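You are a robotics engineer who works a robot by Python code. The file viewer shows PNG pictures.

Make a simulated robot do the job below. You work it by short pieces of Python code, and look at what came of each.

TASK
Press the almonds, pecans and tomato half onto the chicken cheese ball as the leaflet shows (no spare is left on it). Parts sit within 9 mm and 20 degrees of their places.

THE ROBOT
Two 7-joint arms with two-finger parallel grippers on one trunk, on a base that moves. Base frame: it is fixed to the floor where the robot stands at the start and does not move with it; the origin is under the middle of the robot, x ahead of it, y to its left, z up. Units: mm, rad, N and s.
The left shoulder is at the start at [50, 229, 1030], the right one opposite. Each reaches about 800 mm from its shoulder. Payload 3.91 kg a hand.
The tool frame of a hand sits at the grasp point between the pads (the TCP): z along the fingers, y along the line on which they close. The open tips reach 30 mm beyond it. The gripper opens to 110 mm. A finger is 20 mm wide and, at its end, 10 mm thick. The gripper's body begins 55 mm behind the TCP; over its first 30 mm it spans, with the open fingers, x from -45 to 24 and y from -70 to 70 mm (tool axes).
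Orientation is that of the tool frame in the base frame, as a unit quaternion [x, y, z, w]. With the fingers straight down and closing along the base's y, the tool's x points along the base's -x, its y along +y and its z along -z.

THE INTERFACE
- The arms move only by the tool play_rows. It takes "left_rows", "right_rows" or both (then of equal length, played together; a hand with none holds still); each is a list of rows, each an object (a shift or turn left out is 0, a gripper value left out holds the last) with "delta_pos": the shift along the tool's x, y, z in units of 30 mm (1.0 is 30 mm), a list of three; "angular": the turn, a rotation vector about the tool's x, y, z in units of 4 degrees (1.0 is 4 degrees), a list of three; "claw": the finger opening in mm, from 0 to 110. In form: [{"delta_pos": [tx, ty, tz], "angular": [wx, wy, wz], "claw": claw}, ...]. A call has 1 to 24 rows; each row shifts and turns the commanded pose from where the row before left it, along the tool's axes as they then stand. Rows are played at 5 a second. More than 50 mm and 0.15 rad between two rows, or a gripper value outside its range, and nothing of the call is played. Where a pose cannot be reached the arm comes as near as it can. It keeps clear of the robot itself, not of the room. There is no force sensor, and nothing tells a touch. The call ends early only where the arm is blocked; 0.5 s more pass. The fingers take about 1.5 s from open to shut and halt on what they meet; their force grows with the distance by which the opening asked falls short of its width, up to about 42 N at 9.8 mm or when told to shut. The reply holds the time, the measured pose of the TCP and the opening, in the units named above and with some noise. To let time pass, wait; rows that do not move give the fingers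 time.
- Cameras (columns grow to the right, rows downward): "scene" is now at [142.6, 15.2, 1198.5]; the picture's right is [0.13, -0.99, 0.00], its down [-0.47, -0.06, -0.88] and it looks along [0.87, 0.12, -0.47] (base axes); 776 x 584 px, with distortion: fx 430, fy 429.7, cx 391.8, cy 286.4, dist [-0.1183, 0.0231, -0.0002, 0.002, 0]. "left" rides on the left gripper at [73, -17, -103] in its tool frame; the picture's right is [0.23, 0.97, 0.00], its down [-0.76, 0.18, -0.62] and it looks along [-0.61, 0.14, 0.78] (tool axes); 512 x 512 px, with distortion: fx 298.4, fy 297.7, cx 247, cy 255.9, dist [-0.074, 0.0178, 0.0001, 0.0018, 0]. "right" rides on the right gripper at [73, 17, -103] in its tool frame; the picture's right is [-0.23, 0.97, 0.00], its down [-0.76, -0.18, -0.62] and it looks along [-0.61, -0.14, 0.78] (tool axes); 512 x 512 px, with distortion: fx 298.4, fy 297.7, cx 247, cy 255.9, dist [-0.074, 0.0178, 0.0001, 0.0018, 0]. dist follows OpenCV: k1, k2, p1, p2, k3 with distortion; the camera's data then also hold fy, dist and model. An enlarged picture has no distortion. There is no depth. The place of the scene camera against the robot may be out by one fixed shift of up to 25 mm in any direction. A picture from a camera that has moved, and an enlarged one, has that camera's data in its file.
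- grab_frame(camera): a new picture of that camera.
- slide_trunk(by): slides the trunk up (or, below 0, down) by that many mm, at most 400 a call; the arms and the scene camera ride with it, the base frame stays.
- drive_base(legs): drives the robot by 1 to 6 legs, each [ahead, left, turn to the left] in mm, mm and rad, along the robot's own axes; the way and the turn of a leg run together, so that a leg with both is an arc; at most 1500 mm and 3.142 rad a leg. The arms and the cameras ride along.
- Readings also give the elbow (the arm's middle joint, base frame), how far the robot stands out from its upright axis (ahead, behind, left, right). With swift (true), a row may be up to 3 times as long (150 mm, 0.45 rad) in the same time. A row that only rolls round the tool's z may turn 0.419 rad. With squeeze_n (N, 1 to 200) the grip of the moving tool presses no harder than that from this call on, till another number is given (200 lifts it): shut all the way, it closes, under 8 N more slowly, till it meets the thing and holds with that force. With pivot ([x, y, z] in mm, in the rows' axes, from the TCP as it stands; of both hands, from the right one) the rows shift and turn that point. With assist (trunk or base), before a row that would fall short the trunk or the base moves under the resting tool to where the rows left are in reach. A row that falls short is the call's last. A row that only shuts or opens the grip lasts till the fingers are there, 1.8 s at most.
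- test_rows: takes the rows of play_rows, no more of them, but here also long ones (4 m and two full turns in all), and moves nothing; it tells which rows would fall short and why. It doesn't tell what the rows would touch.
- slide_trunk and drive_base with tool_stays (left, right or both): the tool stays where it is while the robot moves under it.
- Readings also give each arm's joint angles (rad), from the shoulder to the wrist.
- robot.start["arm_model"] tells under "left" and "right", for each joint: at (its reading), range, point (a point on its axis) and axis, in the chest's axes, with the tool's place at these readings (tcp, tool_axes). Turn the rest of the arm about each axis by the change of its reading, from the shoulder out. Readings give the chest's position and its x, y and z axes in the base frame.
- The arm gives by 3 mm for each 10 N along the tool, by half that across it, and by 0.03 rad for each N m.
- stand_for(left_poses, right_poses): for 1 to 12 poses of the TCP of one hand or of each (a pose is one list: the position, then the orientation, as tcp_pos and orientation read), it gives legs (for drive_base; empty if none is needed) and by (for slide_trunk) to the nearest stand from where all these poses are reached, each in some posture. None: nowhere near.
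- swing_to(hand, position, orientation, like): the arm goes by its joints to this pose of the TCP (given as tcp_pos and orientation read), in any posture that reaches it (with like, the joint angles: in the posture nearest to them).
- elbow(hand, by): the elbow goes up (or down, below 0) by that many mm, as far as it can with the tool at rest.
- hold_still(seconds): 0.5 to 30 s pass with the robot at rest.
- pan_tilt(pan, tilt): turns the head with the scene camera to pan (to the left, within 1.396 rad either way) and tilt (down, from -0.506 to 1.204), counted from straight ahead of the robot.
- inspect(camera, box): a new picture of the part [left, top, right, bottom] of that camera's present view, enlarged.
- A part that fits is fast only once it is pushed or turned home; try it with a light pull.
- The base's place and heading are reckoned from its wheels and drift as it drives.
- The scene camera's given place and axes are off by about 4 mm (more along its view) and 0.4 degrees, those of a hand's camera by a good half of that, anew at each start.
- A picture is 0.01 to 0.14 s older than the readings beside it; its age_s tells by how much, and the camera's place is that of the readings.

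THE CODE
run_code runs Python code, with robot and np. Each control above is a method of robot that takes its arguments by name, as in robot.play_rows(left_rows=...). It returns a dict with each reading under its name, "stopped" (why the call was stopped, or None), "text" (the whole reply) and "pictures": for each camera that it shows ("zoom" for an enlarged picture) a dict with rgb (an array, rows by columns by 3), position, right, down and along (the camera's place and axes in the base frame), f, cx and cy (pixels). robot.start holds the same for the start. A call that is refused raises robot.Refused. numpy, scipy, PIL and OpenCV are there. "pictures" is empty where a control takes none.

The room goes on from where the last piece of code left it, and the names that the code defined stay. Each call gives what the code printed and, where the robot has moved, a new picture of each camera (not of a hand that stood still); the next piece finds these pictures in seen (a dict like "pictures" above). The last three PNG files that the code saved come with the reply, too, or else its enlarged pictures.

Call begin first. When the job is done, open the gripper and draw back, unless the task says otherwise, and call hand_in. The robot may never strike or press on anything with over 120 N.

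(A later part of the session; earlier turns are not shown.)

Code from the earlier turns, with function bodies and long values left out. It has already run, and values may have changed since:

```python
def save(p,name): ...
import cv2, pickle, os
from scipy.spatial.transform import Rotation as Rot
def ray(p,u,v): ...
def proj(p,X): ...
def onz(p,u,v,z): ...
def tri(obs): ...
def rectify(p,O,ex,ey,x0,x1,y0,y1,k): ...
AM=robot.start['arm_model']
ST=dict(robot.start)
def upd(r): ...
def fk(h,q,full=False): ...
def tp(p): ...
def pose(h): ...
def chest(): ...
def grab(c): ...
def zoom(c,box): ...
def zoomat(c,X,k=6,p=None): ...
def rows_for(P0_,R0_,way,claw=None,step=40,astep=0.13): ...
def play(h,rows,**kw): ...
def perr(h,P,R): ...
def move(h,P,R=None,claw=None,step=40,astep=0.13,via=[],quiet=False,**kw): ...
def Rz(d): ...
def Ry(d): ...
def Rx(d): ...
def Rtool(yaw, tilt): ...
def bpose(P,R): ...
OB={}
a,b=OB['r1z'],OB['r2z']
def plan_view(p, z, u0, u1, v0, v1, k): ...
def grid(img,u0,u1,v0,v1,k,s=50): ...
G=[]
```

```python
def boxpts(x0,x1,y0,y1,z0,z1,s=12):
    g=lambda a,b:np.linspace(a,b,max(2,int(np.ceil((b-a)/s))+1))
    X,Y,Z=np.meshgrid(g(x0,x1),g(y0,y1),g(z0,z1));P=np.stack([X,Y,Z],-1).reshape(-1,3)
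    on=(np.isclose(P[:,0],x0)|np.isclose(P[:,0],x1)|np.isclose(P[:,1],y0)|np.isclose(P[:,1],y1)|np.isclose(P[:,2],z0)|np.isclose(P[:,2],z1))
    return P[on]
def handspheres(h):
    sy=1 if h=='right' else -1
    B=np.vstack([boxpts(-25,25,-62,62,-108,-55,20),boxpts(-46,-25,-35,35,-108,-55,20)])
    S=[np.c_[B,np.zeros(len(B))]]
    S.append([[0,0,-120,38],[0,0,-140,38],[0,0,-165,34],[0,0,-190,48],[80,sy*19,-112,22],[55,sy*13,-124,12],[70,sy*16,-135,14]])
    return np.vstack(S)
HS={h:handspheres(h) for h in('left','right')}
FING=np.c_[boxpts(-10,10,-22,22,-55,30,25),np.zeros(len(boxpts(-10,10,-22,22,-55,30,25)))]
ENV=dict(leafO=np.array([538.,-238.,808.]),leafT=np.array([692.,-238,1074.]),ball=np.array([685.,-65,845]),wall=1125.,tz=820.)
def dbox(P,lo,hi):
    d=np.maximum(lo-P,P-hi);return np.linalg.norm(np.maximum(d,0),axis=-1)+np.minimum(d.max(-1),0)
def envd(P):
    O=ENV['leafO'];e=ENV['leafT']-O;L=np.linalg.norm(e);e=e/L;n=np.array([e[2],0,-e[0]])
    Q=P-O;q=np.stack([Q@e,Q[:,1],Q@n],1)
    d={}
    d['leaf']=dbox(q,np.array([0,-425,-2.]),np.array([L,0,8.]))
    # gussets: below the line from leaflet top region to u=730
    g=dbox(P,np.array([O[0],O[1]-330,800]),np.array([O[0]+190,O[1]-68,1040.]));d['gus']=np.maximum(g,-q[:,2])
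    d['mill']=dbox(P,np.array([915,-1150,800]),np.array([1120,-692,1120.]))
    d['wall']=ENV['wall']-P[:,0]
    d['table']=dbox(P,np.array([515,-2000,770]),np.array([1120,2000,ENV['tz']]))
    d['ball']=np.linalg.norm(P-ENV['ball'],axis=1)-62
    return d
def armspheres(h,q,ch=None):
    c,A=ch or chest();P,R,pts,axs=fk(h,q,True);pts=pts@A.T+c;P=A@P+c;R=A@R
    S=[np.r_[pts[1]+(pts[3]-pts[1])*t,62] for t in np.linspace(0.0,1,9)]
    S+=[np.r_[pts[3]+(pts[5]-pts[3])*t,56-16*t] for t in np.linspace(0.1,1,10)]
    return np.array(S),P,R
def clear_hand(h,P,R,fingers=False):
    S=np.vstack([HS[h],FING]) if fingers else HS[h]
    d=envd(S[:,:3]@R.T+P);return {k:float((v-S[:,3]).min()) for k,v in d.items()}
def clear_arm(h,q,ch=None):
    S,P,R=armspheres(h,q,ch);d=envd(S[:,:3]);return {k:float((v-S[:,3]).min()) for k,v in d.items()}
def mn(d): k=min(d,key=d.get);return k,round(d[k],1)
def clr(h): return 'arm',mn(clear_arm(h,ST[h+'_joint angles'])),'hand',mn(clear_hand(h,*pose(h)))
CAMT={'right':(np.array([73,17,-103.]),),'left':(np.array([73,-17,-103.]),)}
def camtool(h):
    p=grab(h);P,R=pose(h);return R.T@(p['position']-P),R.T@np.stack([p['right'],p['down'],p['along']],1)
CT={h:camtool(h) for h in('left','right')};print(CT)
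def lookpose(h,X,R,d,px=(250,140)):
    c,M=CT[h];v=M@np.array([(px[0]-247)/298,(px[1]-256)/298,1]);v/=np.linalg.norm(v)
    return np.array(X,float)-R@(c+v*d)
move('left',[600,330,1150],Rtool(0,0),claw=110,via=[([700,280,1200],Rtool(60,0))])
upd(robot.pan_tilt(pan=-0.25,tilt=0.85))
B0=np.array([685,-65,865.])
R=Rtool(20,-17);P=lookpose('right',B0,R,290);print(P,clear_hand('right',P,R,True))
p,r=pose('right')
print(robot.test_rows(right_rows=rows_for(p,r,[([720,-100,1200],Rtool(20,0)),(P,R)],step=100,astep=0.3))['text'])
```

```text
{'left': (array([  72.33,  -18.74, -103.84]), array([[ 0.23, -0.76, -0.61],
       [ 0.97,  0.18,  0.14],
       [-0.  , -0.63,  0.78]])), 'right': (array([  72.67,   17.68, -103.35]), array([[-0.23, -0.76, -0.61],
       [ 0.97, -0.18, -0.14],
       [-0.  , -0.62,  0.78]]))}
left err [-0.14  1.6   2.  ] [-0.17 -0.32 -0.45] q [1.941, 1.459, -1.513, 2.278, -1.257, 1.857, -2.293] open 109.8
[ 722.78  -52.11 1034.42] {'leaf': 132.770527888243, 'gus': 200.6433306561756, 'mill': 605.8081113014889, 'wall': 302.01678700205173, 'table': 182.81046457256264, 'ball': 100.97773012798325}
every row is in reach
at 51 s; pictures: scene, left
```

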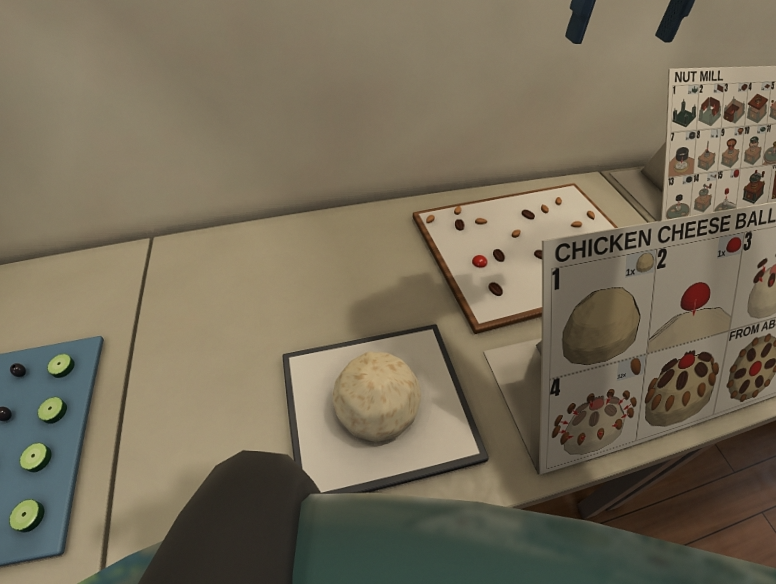

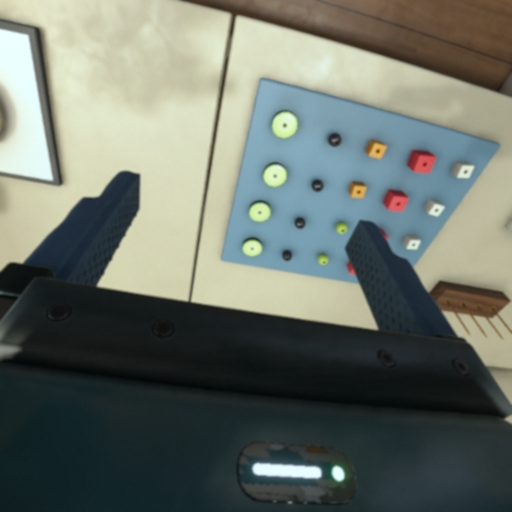

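```python
QLO=np.array([r_[0] for r_ in AM['right']['range']]);QHI=np.array([r_[1] for r_ in AM['right']['range']])
_M={h:(np.array(AM[h]['point'],float),np.array([np.array(a)/np.linalg.norm(a) for a in AM[h]['axis']]),np.array(AM[h]['at']),np.array(AM[h]['tcp'],float),Rot.from_matrix(np.array(AM[h]['tool_axes']).T).as_matrix()) for h in AM}
_K={h:[np.array([[0,-a[2],a[1]],[a[2],0,-a[0]],[-a[1],a[0],0]]) for a in _M[h][1]] for h in AM}
I3=np.eye(3)
def fk(h,q,full=False):
    pt,ax,at,tc,TA=_M[h];R=I3;t=np.zeros(3);pts=np.empty((7,3));axs=np.empty((7,3))
    for i in range(7):
        pts[i]=R@pt[i]+t;axs[i]=R@ax[i];d=q[i]-at[i];K=_K[h][i]
        R=R@(I3+np.sin(d)*K+(1-np.cos(d))*(K@K));t=pts[i]-R@pt[i]
    return (R@tc+t,R@TA,pts,axs) if full else (R@tc+t,R@TA)
def rlog(R): return cv2.Rodrigues(R)[0][:,0]
def ik(h,q,P,R,ch=None,it=30,marg=0.02):
    c,A=ch or chest();P=A.T@(np.array(P,float)-c);R=A.T@R;q=np.array(q,float)
    for k in range(it):
        p,r,pts,axs=fk(h,q,True);e=np.r_[(P-p)/200,rlog(R@r.T)]
        if np.linalg.norm(e)<1e-3: break
        J=np.vstack([np.cross(axs,p-pts).T/200,axs.T]);w=np.ones(7)
        n=np.linalg.norm(e);e1=e*min(1,0.4/n)
        for _ in range(3):
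            Jw=J*w;dq=w*(Jw.T@np.linalg.solve(Jw@Jw.T+1e-3*np.eye(6),e1))
            bad=((q+dq<QLO+marg)&(dq<0)|(q+dq>QHI-marg)&(dq>0))&(w>0)
            if not bad.any():break
            w[bad]=0
        q=np.clip(q+dq,QLO,QHI)
    return q,float(np.linalg.norm(e))
def interp(P0_,R0_,way,step=40,astep=0.13):
    out=[];Pc,Rc=P0_,R0_
    for P,R in way:
        P=np.array(P,float);rv=rlog(Rc.T@R)
        n=int(max(1,np.ceil(np.linalg.norm(P-Pc)/step),np.ceil(np.linalg.norm(rv)/astep)))
        out+=[(Pc+(P-Pc)*(i+1)/n,Rc@Rot.from_rotvec(rv*(i+1)/n).as_matrix()) for i in range(n)]
        Pc,Rc=P,R
    return out
def predict(h,q,poses,ch=None):
    wa=('',1e9);wh=('',1e9);we=0;qs=[]
    for P,R in poses:
        q,e=ik(h,q,P,R,ch);we=max(we,e);qs.append(q)
        a=mn(clear_arm(h,q,ch));b=mn(clear_hand(h,P,R))
        if a[1]<wa[1]:wa=a
        if b[1]<wh[1]:wh=b
    return wa,wh,we,qs
class Halt(Exception):pass
def smove(h,way,claw=None,amin=20,hmin=10,chunk=5,step=40,astep=0.13,quiet=False,test=True):
    p,r=pose(h);poses=interp(p,r,way,step,astep)
    wa,wh,we,qs=predict(h,ST[h+'_joint angles'],poses)
    if wh[1]<hmin: raise Halt(f'hand clearance {wh}')
    if test:
        rows=rows_for(p,r,poses,step=1e3,astep=10)
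        if len(rows)>24: rows=rows_for(p,r,interp(p,r,way,150,0.4),step=1e3,astep=10)[:24]
        t=robot.test_rows(**{h+'_rows':rows})
        if 'every row' not in t['text']: raise Halt(t['text']+f' mine {wa} {we:.3f}')
    i=0;lo=1e9
    while i<len(poses):
        wa=predict(h,ST[h+'_joint angles'],poses[i:i+24])[0]
        n=24 if wa[1]>120 else chunk
        seg=poses[i:i+n];wa=predict(h,ST[h+'_joint angles'],seg)[0]
        if wa[1]<amin: raise Halt(f'arm clearance {wa} at row {i}/{len(poses)}; now {clr(h)}')
        p,r=pose(h);rows=rows_for(p,r,seg,claw,step=49,astep=0.148)
        res=play(h,rows)
        if res['stopped']: raise Halt(res['stopped'])
        lo=min(lo,mn(clear_arm(h,ST[h+'_joint angles']))[1]);i+=n
    if not quiet: print(h,'err',*perr(h,*poses[-1]),'q',ST[h+'_joint angles'],'open',ST[h+'_opening'],'minarm',lo,clr(h))
smove('right',[([720,-100,1200],Rtool(20,0)),(P,R)])
BV=[]
def ballview(h,k=3):
    f=grab(h);z=zoomat(h,B0,k=k,p=f);BV.append((h,f,z,pose(h)));return z
z=ballview('right');save(cv2.resize(z['rgb'],None,fx=2,fy=2,interpolation=cv2.INTER_CUBIC),'a.png')
```

```text
right err [ 2.97  2.49 -0.42] [-0.32 -0.32 -0.21] q [1.705, 0.307, -1.789, 1.536, -1.215, 1.595, -2.288] open 110.0 minarm 123.2 ('arm', ('leaf', 123.2), 'hand', ('leaf', 136.1))
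at 54 s; pictures: scene, right, a.png
```

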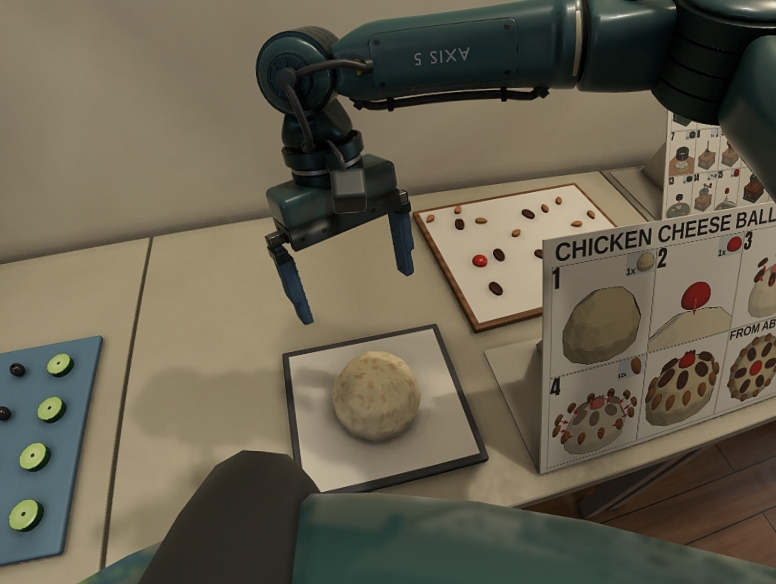

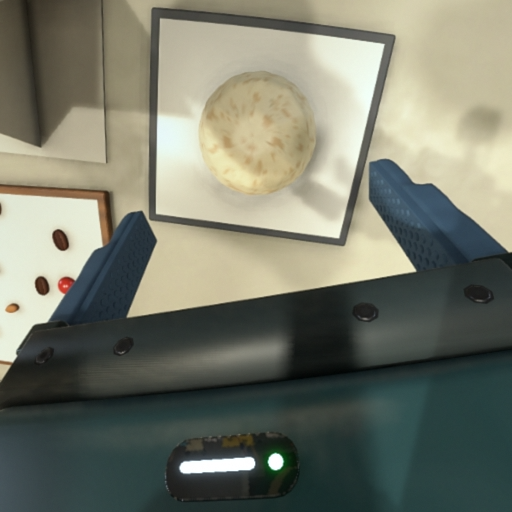

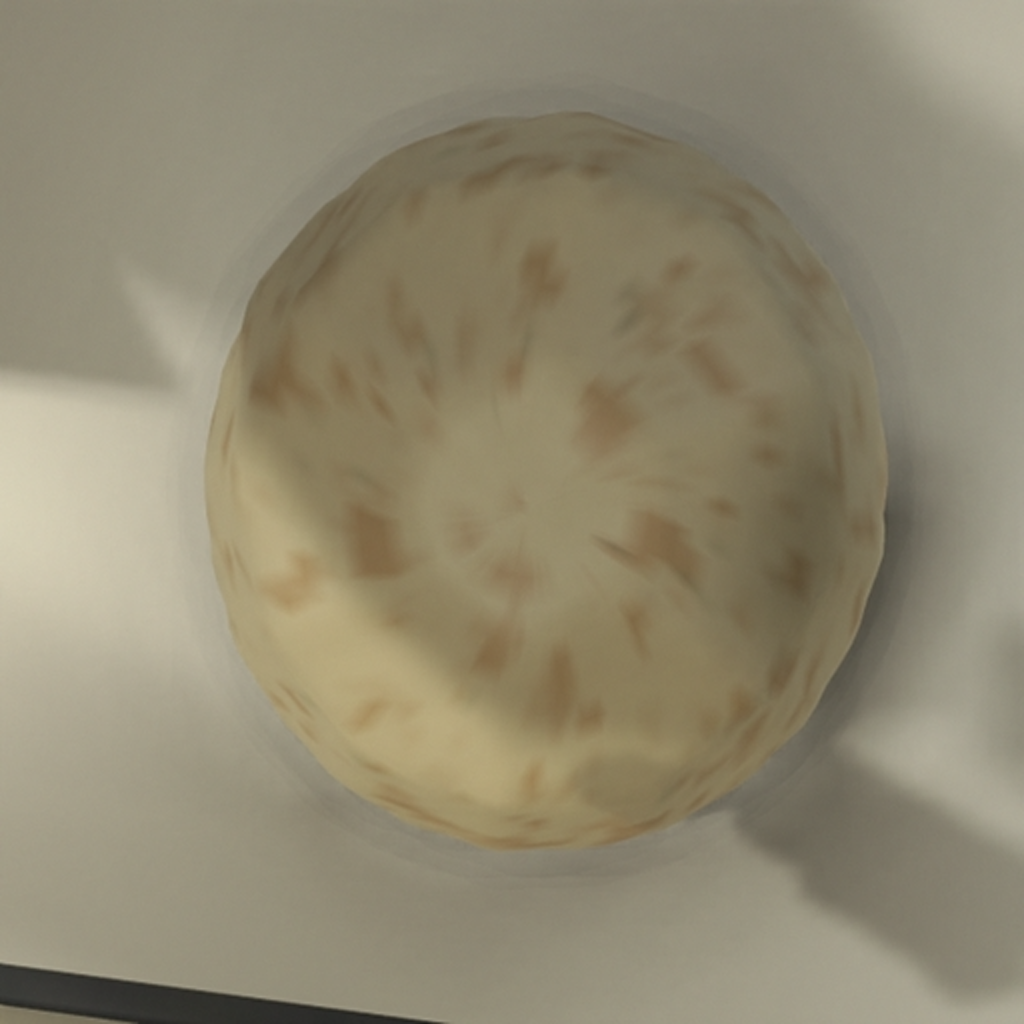

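```python
ims=[]
for yaw,tilt,d in [(20,15,290),(90,10,290),(160,10,290),(230,20,290),(270,40,290),(270,60,300)]:
    R=Rtool(yaw,tilt);P=lookpose('right',B0,R,d)
    print(yaw,tilt,P,mn(clear_hand('right',P,R,True)))
    try:
        smove('right',[(P,R)],amin=40,hmin=35)
        ims.append(ballview('right')['rgb'])
    except Halt as e: print('HALT',e)
while len(ims)<6: ims.append(ims[0]*0)
save(np.vstack([np.hstack(ims[:3]),np.hstack(ims[3:])]),'a.png')
```

```text
20 15 [ 632.72  -84.89 1029.83] ('ball', 101.1)
right err [ 0.74 -2.48 -0.23] [ 0.41  0.06 -0.33] q [1.798, 0.639, -1.854, 2.379, -1.817, 1.292, -1.695] open 110.0 minarm 143.2 ('arm', ('leaf', 143.2), 'hand', ('leaf', 98.6))
90 10 [ 685.81 -106.35 1034.08] ('leaf', 46.9)
HALT right hand would fall short: row 9, 10 (row 9: joint 7 at its end (1 is at the shoulder); short by 5.0 mm and 0.122 rad; another posture of the arm reaches the last pose; with assist the robot looks for a place from which the rows are in reach) mine ('leaf', 118.7) 0.311
160 10 [ 724.14  -78.39 1034.08] ('leaf', 97.7)
HALT right hand would fall short: row 9, 10, 11, 12, 13, 14, 15, 16, 17, 18, 19 (row 9: joint 7 at its end (1 is at the shoulder); short by 5.0 mm and 0.122 rad; another posture of the arm reaches the last pose; with assist the robot looks for a place from which the rows are in reach) mine ('leaf', 108.9) 1.216
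230 20 [ 729.43  -10.79 1024.33] ('ball', 100.6)
right err [0.52 0.97 1.77] [0.37 0.28 0.22] q [1.663, 0.096, -1.787, 1.374, -1.3, 1.707, 0.384] open 110.0 minarm 121.4 ('arm', ('leaf', 121.4), 'hand', ('ball', 187.6))
270 40 [684.19  55.35 990.75] ('ball', 97.2)
right err [-0.91  1.11 -1.15] [-0.13 -0.38  0.15] q [1.653, -0.368, -2.0, 1.166, -1.375, 1.883, -0.093] open 110.0 minarm 163.0 ('arm', ('leaf', 163.0), 'hand', ('table', 181.8))
270 60 [684.77 100.82 944.27] ('table', 89.0)
HALT right hand would fall short: row 1, 2, 3 (row 1: joint 2, 6 at its end (1 is at the shoulder); short by 10.0 mm and 0.052 rad; no clear posture reaches the last pose from here; it does with the base 141.0 mm ahead and 141.0 to the left; it does with the tool turned by [0.506, 0.157, 0.0] rad about the base axes; with assist the robot looks for a place from which the rows are in reach) mine ('leaf', 136.5) 0.410
at 63 s; pictures: scene, right, a.png
```

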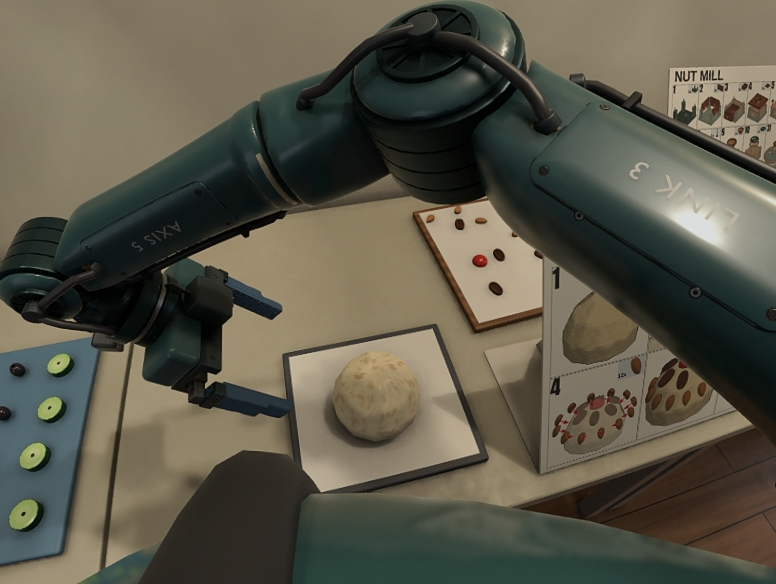

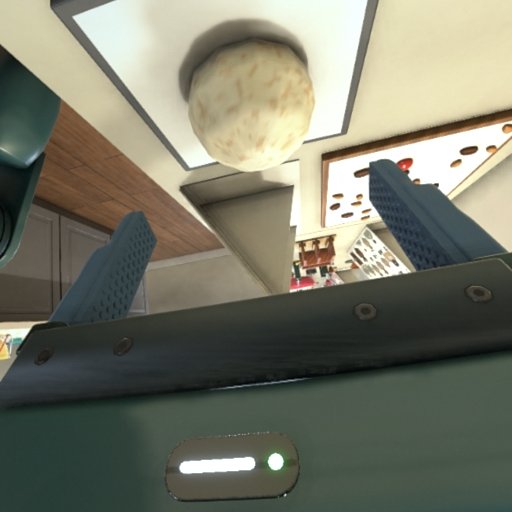

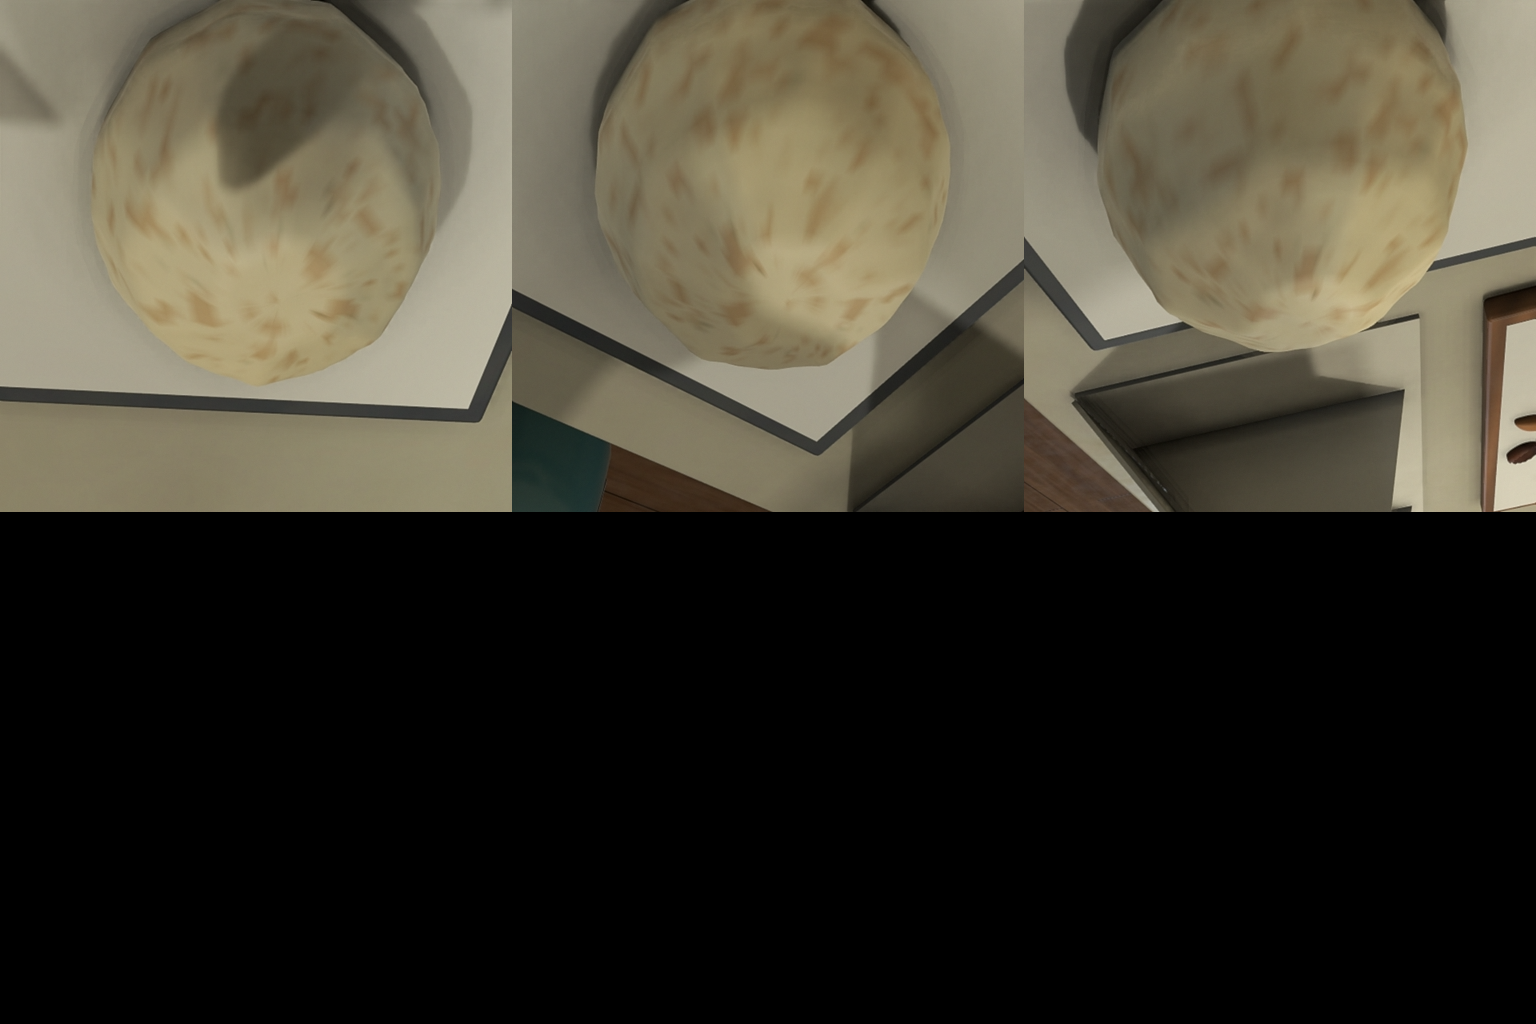

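```python
B0=np.array([683,-65,855.])
ims=[ballview('right',2.6)['rgb']]
for yaw,tilt,d in [(190,30,290),(150,20,290)]:
    R=Rtool(yaw,tilt);P=lookpose('right',B0,R,d)
    try:
        smove('right',[(P,R)],amin=40,hmin=35)
        ims.append(ballview('right',2.6)['rgb'])
    except Halt as e: print('HALT',e)
smove('right',[([760,-80,1180],Rtool(220,0)),([780,-330,1200],Rtool(290,0))])
for yaw,tilt,d in [(-45,35,290),(-60,62,300),(-90,66,300),(-115,60,300)]:
    R=Rtool(yaw,tilt);P=lookpose('left',B0,R,d)
    try:
        smove('left',[(P,R)],amin=30,hmin=30)
        ims.append(ballview('left',2.6)['rgb'])
    except Halt as e: print('HALT',e)
while len(ims)<6: ims.append(ims[0]*0)
ims=ims[-6:]
save(np.vstack([np.hstack(ims[:3]),np.hstack(ims[3:])]),'a.png')
```

```text
right err [-0.05 -1.14  1.86] [ 0.28 -0.03  0.04] q [1.599, 0.105, -1.876, 0.979, -1.049, 1.747, 0.668] open 110.0 minarm 95.1 ('arm', ('leaf', 95.1), 'hand', ('leaf', 160.9))
right err [-0.94  0.07  2.27] [-0.2  -0.13  0.44] q [1.763, 0.524, -1.948, 1.583, -1.045, 1.325, 1.436] open 110.0 minarm 106.8 ('arm', ('leaf', 110.8), 'hand', ('leaf', 80.8))
right err [ 1.33  0.65 -2.2 ] [-0.01  0.49  0.13] q [1.969, 0.979, -1.628, 1.538, -1.351, 1.855, -1.33] open 110.0 minarm 199.0 ('arm', ('gus', 199.0), 'hand', ('leaf', 180.1))
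HALT left hand would fall short: row 3, 4, 5, 6, 7, 8 (row 3: joint 4 at its end (1 is at the shoulder); short by 5.0 mm and 0.017 rad; another posture of the arm reaches the last pose; with assist the robot looks for a place from which the rows are in reach) mine ('ball', 270.0) 0.151
HALT left hand would fall short: row 3, 4, 5, 6, 7, 8, 9, 10, 11, 12 (row 3: joint 4 at its end (1 is at the shoulder); short by 4.0 mm and 0.017 rad; another posture of the arm reaches the last pose; with assist the robot looks for a place from which the rows are in reach) mine ('table', 157.1) 0.244
HALT left hand would fall short: row 8, 9, 10, 11, 12, 13, 14, 15 (row 8: joint 7 at its end (1 is at the shoulder); short by 17.0 mm and 0.105 rad; another posture of the arm reaches the last pose; with assist the robot looks for a place from which the rows are in reach) mine ('table', 127.6) 0.304
HALT left hand would fall short: row 7, 8, 9, 10, 11, 12, 13, 14, 15, 16, 17 (row 7: joint 7 at its end (1 is at the shoulder); short by 14.0 mm and 0.087 rad; another posture of the arm reaches the last pose; with assist the robot looks for a place from which the rows are in reach) mine ('table', 228.1) 0.874
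at 73 s; pictures: scene, right, a.png
```

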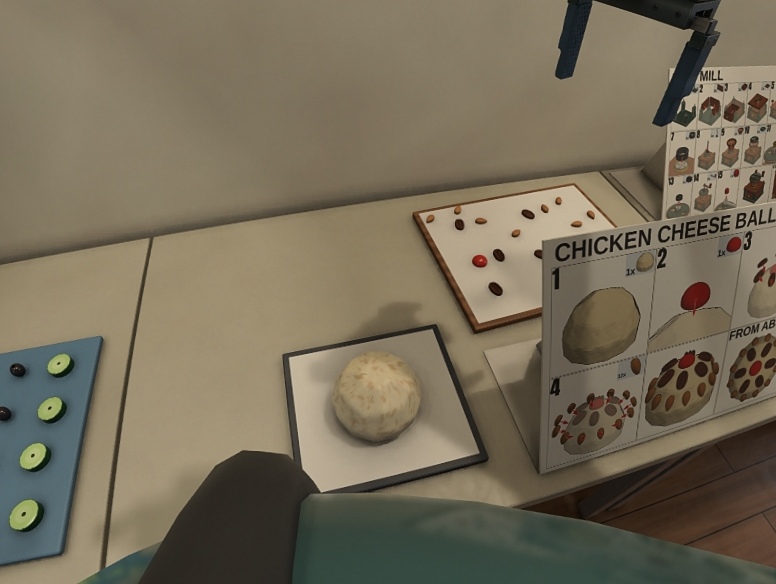

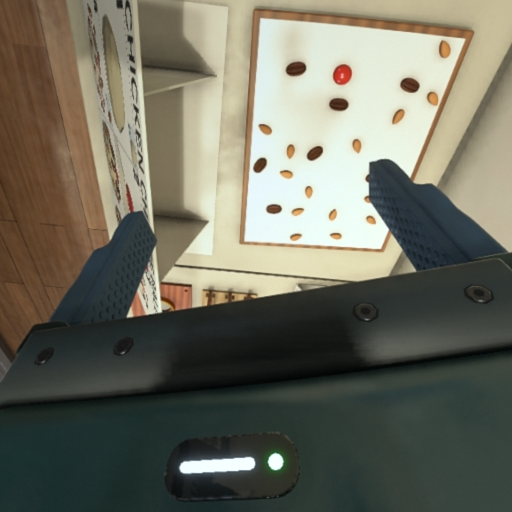

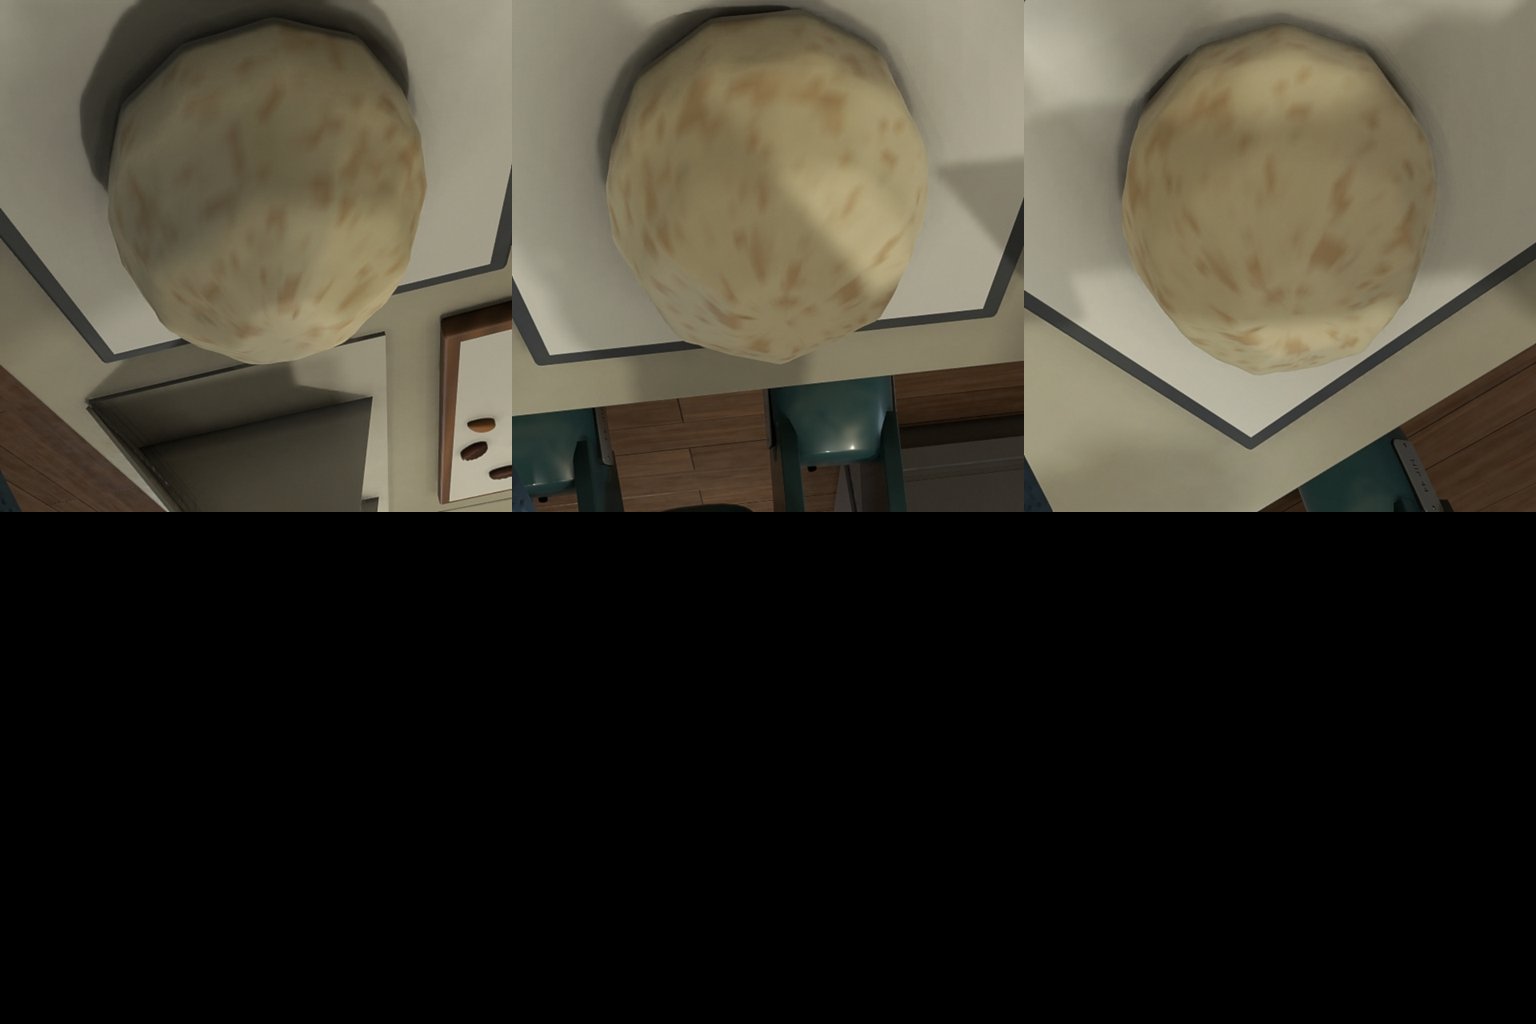

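```python
ims=[]
smove('left',[([700,250,1120],Rtool(115,0)),([720,200,1080],Rtool(230,0))])
for yaw,tilt,d in [(235,50,300),(250,66,300),(270,66,300),(290,60,300)]:
    R=Rtool(yaw,tilt);P=lookpose('left',B0,R,d)
    try:
        smove('left',[(P,R)],amin=30,hmin=30)
        ims.append(ballview('left',2.6)['rgb'])
    except Halt as e: print('HALT',e)
while len(ims)<4: ims.append(np.zeros((512,512,3),np.uint8))
save(np.vstack([np.hstack(ims[:2]),np.hstack(ims[2:])]),'a.png')
```

```text
left err [ 1.52  2.54 -0.3 ] [ 0.36 -0.02  0.37] q [1.936, 0.846, -1.88, 1.955, -1.36, 1.459, 1.93] open 109.8 minarm 364.0 ('arm', ('wall', 364.0), 'hand', ('ball', 296.8))
left err [-1.48 -2.58  1.55] [-0.63 -0.09 -0.42] q [1.34, 0.497, -1.66, 1.237, -0.789, 1.3, 1.454] open 109.8 minarm 226.7 ('arm', ('table', 226.7), 'hand', ('table', 130.2))
left err [ 0.72  0.28 -0.48] [0.42 0.06 0.24] q [1.08, 0.705, -1.56, 1.323, -0.607, 1.14, 1.328] open 109.8 minarm 135.3 ('arm', ('table', 135.3), 'hand', ('table', 46.9))
left err [-1.08 -0.1   1.32] [ 0.04 -0.35  0.48] q [0.967, 1.016, -1.597, 1.826, -0.606, 0.593, 1.419] open 109.8 minarm 134.7 ('arm', ('table', 134.7), 'hand', ('table', 47.8))
left err [-0.93  1.1  -1.57] [-0.18  0.23  0.09] q [1.466, 1.026, -2.314, 2.26, -0.822, -0.19, 1.859] open 109.8 minarm 166.9 ('arm', ('table', 166.9), 'hand', ('table', 76.7))
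at 85 s; pictures: scene, left, a.png
```

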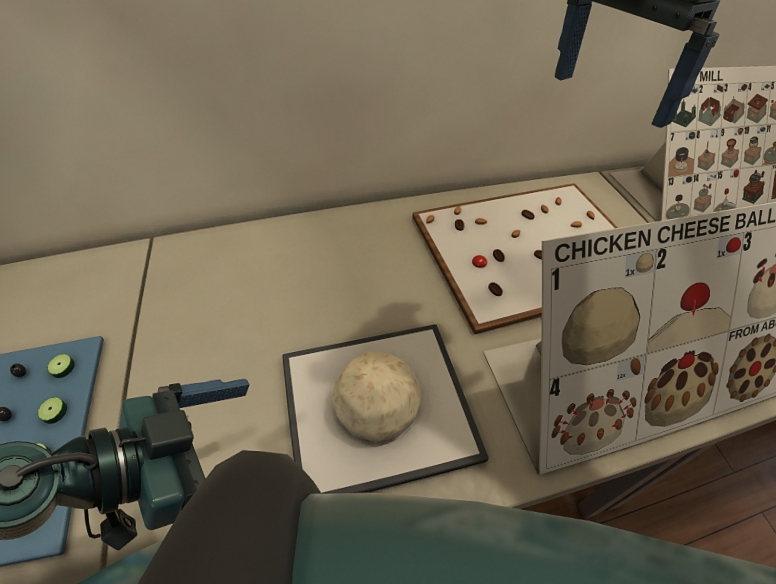

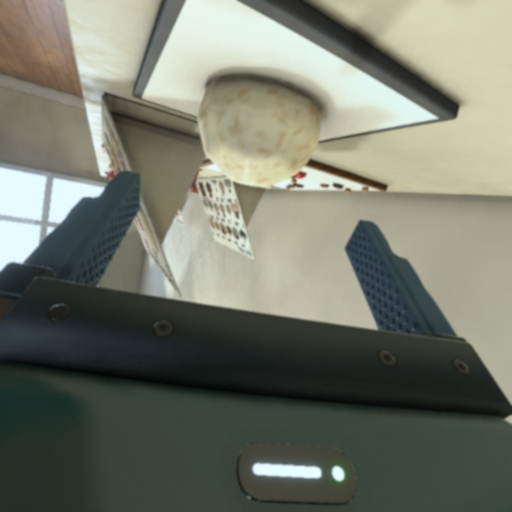

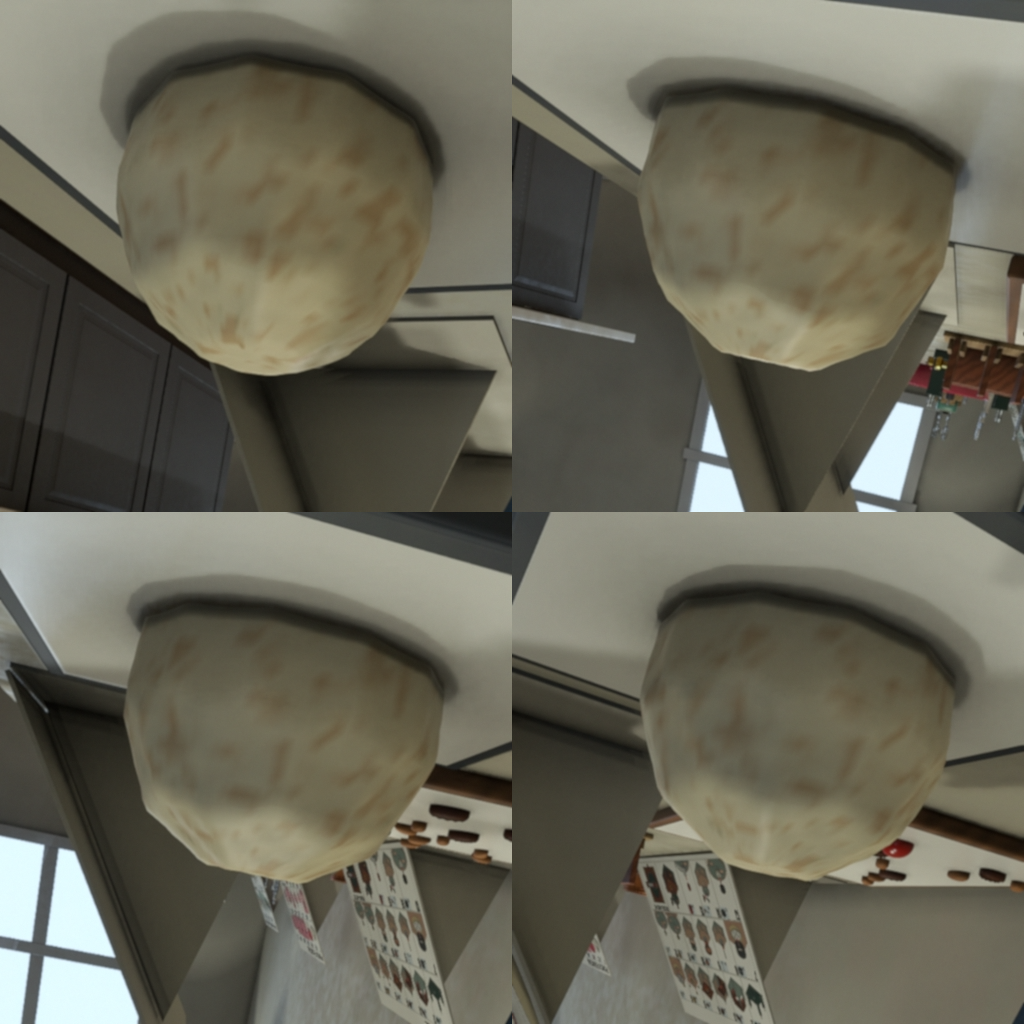

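```python
smove('left',[([680,230,1100],Rtool(240,10))])
def sideview(z,c,k=5):
    d=np.array(c)[:2]-z['position'][:2];d=np.r_[d/np.linalg.norm(d),0];ex=np.array([d[1],-d[0],0])
    img=rectify(z,np.array([c[0],c[1],920.])-ex*75,ex,np.array([0,0,-1.]),0,150,0,120,k)
    img=np.clip(img*1.3,0,255).astype(np.uint8)
    for x in range(-70,75,10):
        X=int((x+75)*k);cv2.line(img,(X,0),(X,120*k),(0,120,255),1);cv2.putText(img,str(x),(X+2,12),0,0.45,(255,255,0))
    for zz in range(810,920,10):
        Y=int((920-zz)*k);cv2.line(img,(0,Y),(150*k,Y),(0,120,255),1);cv2.putText(img,str(zz),(2,Y-2),0,0.45,(255,255,0))
    return img
print([(i,b[0],b[1]['position']) for i,b in enumerate(BV)])
ims=[sideview(BV[i][2],[683,-65]) for i in (-3,-2,-1)]+[sideview(BV[-4][2],[683,-65])]
save(np.vstack([np.hstack(ims[:2]),np.hstack(ims[2:])]),'a.png')
ims=[grid(plan_view(BV[i][2],817,613,753,-135,5,3.5),613,753,-135,5,3.5,20) for i in (0,1,4,5,6,7)]
save(np.vstack([np.hstack(ims[:3]),np.hstack(ims[3:])]),'b.png')
```

```text
left err [ 2.14 -0.03  2.2 ] [ 0.21  0.36 -0.29] q [1.686, 1.059, -1.503, 2.028, 1.857, -1.627, -1.115] open 109.8 minarm 362.4 ('arm', ('table', 362.4), 'hand', ('table', 331.6))
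[(0, 'right', array([ 680.44,  -49.39, 1152.9 ])), (1, 'right', array([ 536.1 , -103.77, 1109.2 ])), (2, 'right', array([ 809.38,   58.83, 1099.  ])), (3, 'right', array([ 699.8 ,  176.64, 1020.9 ])), (4, 'right', array([ 699.8 ,  176.64, 1020.9 ])), (5, 'right', array([ 895.4 ,  -45.19, 1053.1 ])), (6, 'right', array([ 825.88, -166.09, 1087.2 ])), (7, 'left', array([821.85, 170.87, 973.9 ])), (8, 'left', array([764.35, 221.57, 891.3 ])), (9, 'left', array([658.89, 231.33, 892.  ])), (10, 'left', array([562.27, 203.11, 919.  ]))]
at 89 s; pictures: scene, left, a.png, b.png
```

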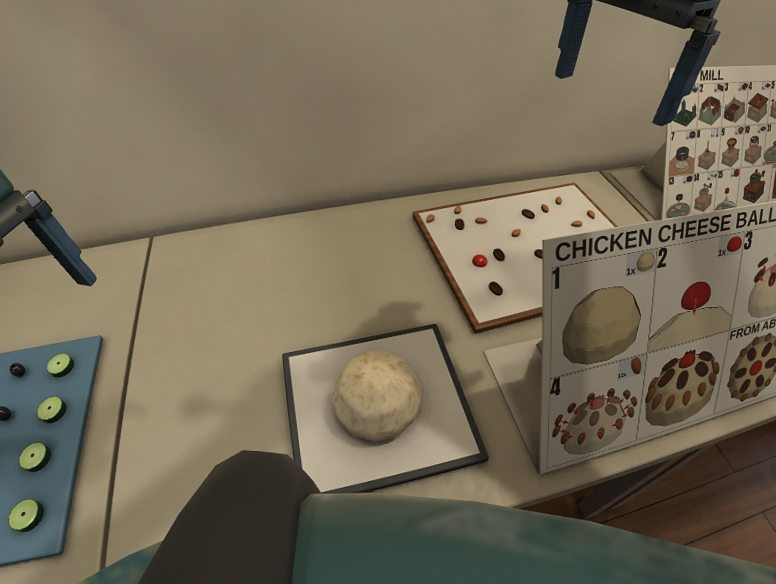

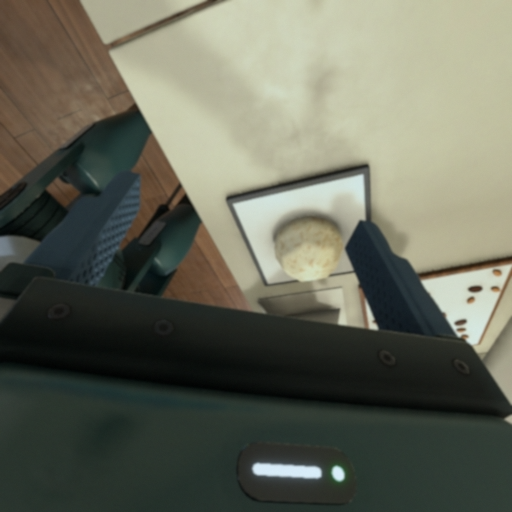

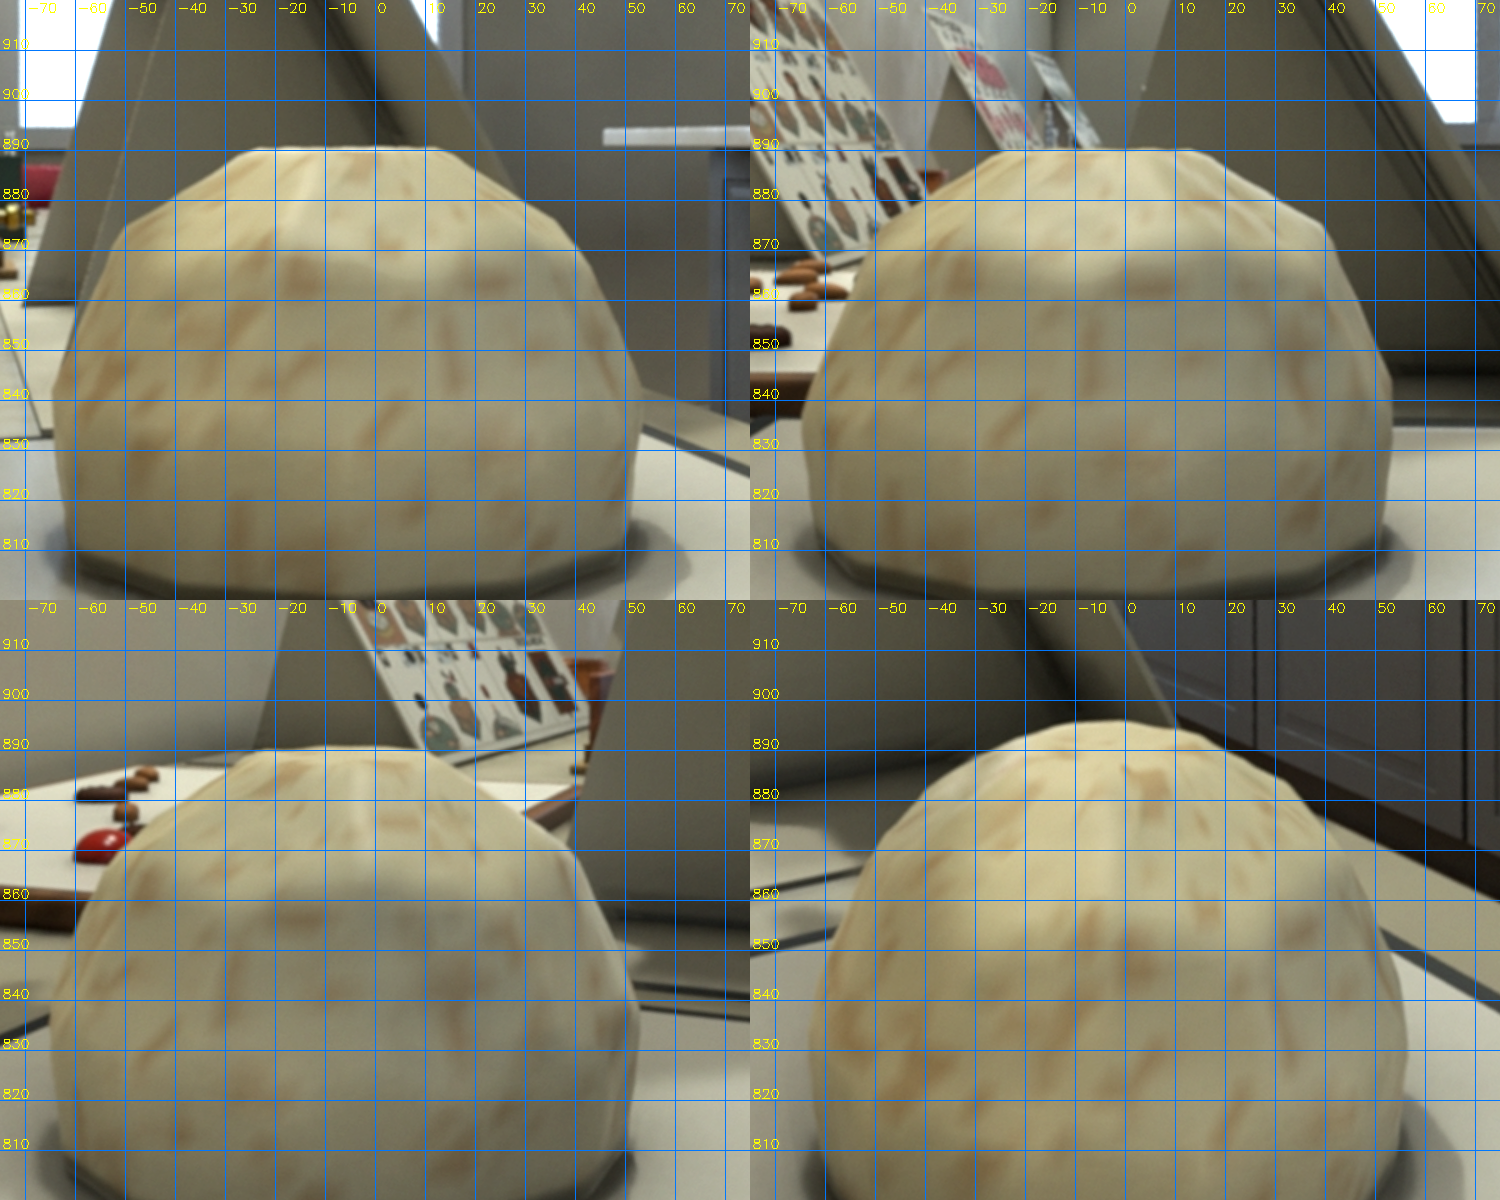

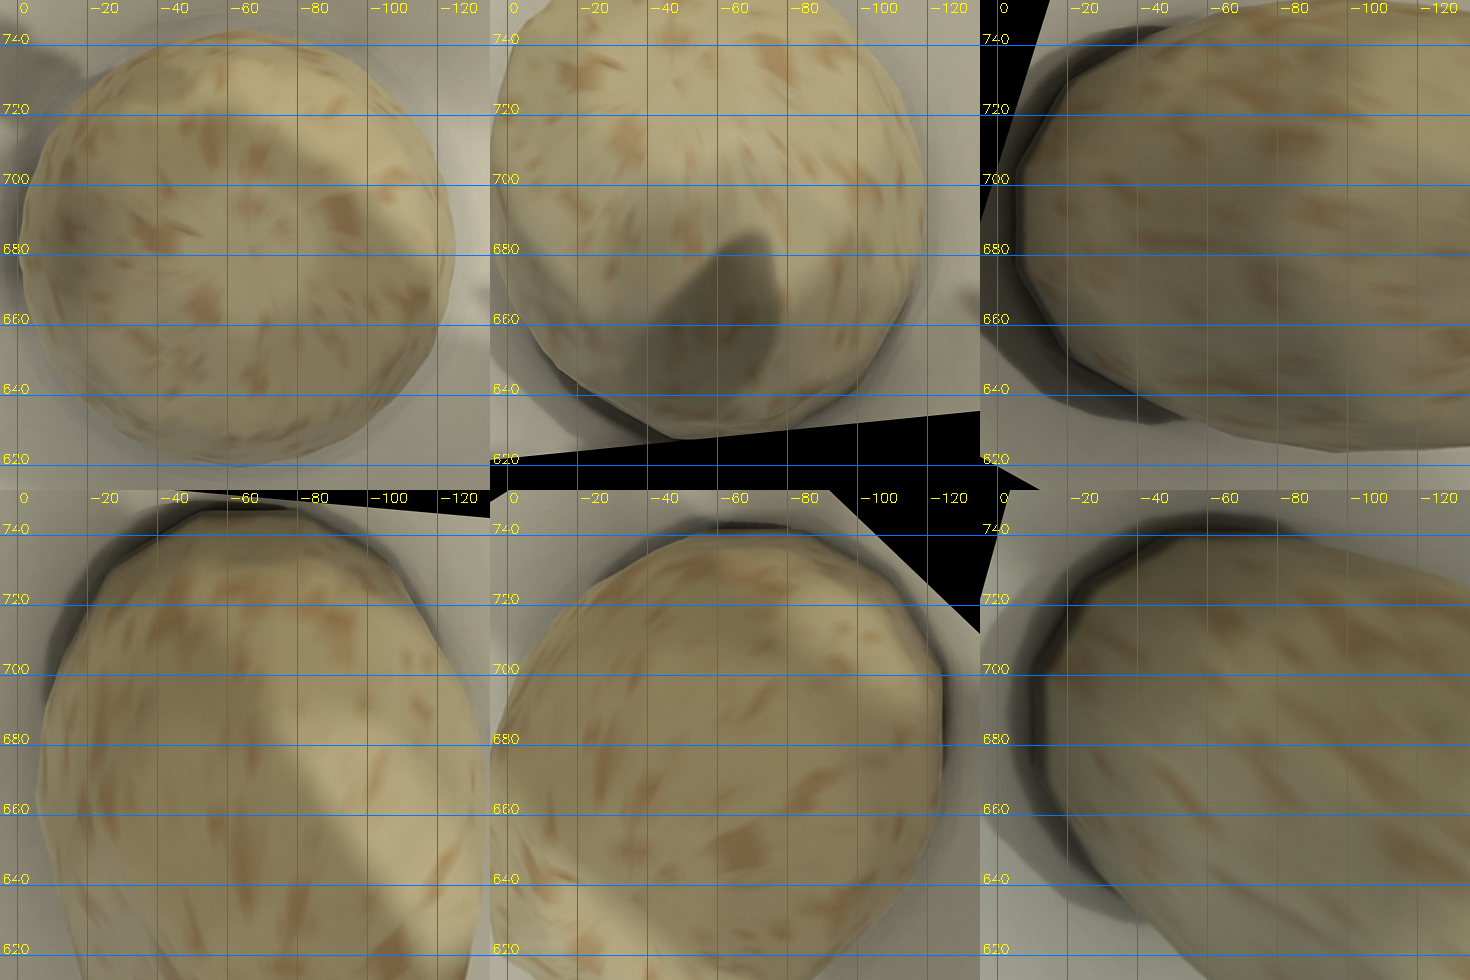

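```python
from scipy.ndimage import map_coordinates, gaussian_filter1d
def edge_pts(p,A,B,n=40,w=5.0,inward=None):
    # paper edge from A to B (3D); paper is bright on the 'inward' side. returns pixel pts
    g=p['rgb'].astype(float);g=g[...,2]*0.6+g[...,1]*0.4;H,Wd=g.shape
    ts=np.linspace(0.04,0.96,n);ss=np.linspace(-w,w,81)
    P=A[None,None]+ts[:,None,None]*(B-A)+ss[None,:,None]*inward
    cam=(P-p['position'])@p['along']
    rr=np.hypot((P-p['position'])@p['right'],(P-p['position'])@p['down'])/np.maximum(cam,1e-6)
    uv=proj(p,P.reshape(-1,3)).reshape(n,81,2);out=[]
    for i in range(n):
        if cam[i].min()<20 or rr[i].max()>1.3 or uv[i].min()<2 or uv[i,:,0].max()>Wd-3 or uv[i,:,1].max()>H-3: continue
        pr=map_coordinates(g,[uv[i,:,1],uv[i,:,0]],order=1);d=gaussian_filter1d(pr,2.5,order=1);k=int(np.argmax(d))
        if k<8 or k>72 or pr[min(80,k+12)]-pr[max(0,k-12)]<30: continue
        lo=max(0,k-12);hi=min(81,k+13);ww=np.clip(d[lo:hi]-0.3*d[k],0,None);kk=(ww*np.arange(lo,hi)).sum()/ww.sum()
        out.append([np.interp(kk,np.arange(81),uv[i,:,0]),np.interp(kk,np.arange(81),uv[i,:,1])])
    return np.array(out).reshape(-1,2)
f=grab('right');z=zoomat('right',[920,-410,818],k=1.7,p=f)
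save(grid(plan_view(z,818,740,1100,-630,-190,2.6),740,1100,-630,-190,2.6),'a.png')
save(grid(plan_view(BV[0][1],816,550,820,-200,70,3),550,820,-200,70,3),'b.png')
p0,r0=pose('right');L=[]
g0=cv2.cvtColor(f['rgb'],cv2.COLOR_RGB2GRAY)[10:150,230:480].astype(np.float32)
for i in range(8):
    d=[0.5,0.3,0.2] if i%2 else [-0.4,0.6,-0.3]
    r=upd(robot.play_rows(right_rows=[{'delta_pos':d},{'delta_pos':[-x for x in d]},{}]))
    f2=grab('right');g=cv2.cvtColor(f2['rgb'],cv2.COLOR_RGB2GRAY)[10:150,230:480].astype(np.float32)
    M=np.eye(2,3,dtype=np.float32);cv2.findTransformECC(g0,g,M,cv2.MOTION_TRANSLATION)
    print(*perr('right',p0,r0),M[:,2],f2['position']-f['position'],chest()[0],ST['right_joint angles'])
```

```text
[-0.41 -0.6  -1.5 ] [0. 0. 0.] [-0.67  0.6 ] [ 1.48  1.3  -1.  ] [ 301.72   -0.97 1226.9 ] [1.981, 0.974, -1.648, 1.534, -1.346, 1.847, -1.33]
[-0.25 -1.39 -0.9 ] [0. 0. 0.] [-0.06  0.27] [1.01 0.19 1.3 ] [ 302.16   -0.59 1226.9 ] [1.976, 0.981, -1.641, 1.539, -1.349, 1.85, -1.328]
[-1.54 -2.12 -1.7 ] [0. 0. 0.] [ 0.22 -0.79] [ 1.68 -0.03  0.3 ] [ 301.81   -1.   1226.9 ] [1.97, 0.979, -1.632, 1.534, -1.353, 1.854, -1.332]
[-1.01 -0.19 -0.3 ] [0. 0. 0.] [-0.45  0.54] [2.88 0.1  0.5 ] [ 301.81   -1.   1226.9 ] [1.965, 0.976, -1.623, 1.536, -1.354, 1.859, -1.326]
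[-0.76 -1.01  1.  ] [-0.16 -0.16  0.  ] [-0.85  0.14] [1.77 1.84 1.8 ] [ 302.63   -1.06 1230.  ] [1.976, 0.979, -1.641, 1.539, -1.349, 1.848, -1.326]
[-1.83 -1.08  0.3 ] [-0.08  0.08  0.  ] [ 0.52 -0.45] [0.25 0.13 0.6 ] [ 302.22   -1.35 1230.  ] [1.969, 0.983, -1.634, 1.543, -1.353, 1.852, -1.328]
[-1.7  -1.33 -0.3 ] [-0.08  0.08  0.  ] [0.22 0.18] [-0.03  1.17 -1.2 ] [ 302.13   -1.32 1230.  ] [1.96, 0.983, -1.625, 1.543, -1.356, 1.852, -1.325]
[-0.89 -0.13 -1.9 ] [-0.08  0.08  0.  ] [-0.22  0.38] [ 2.66  0.07 -1.4 ] [ 302.48   -0.91 1230.  ] [1.955, 0.981, -1.618, 1.541, -1.36, 1.854, -1.326]
at 98 s; pictures: scene, a.png, b.png
```

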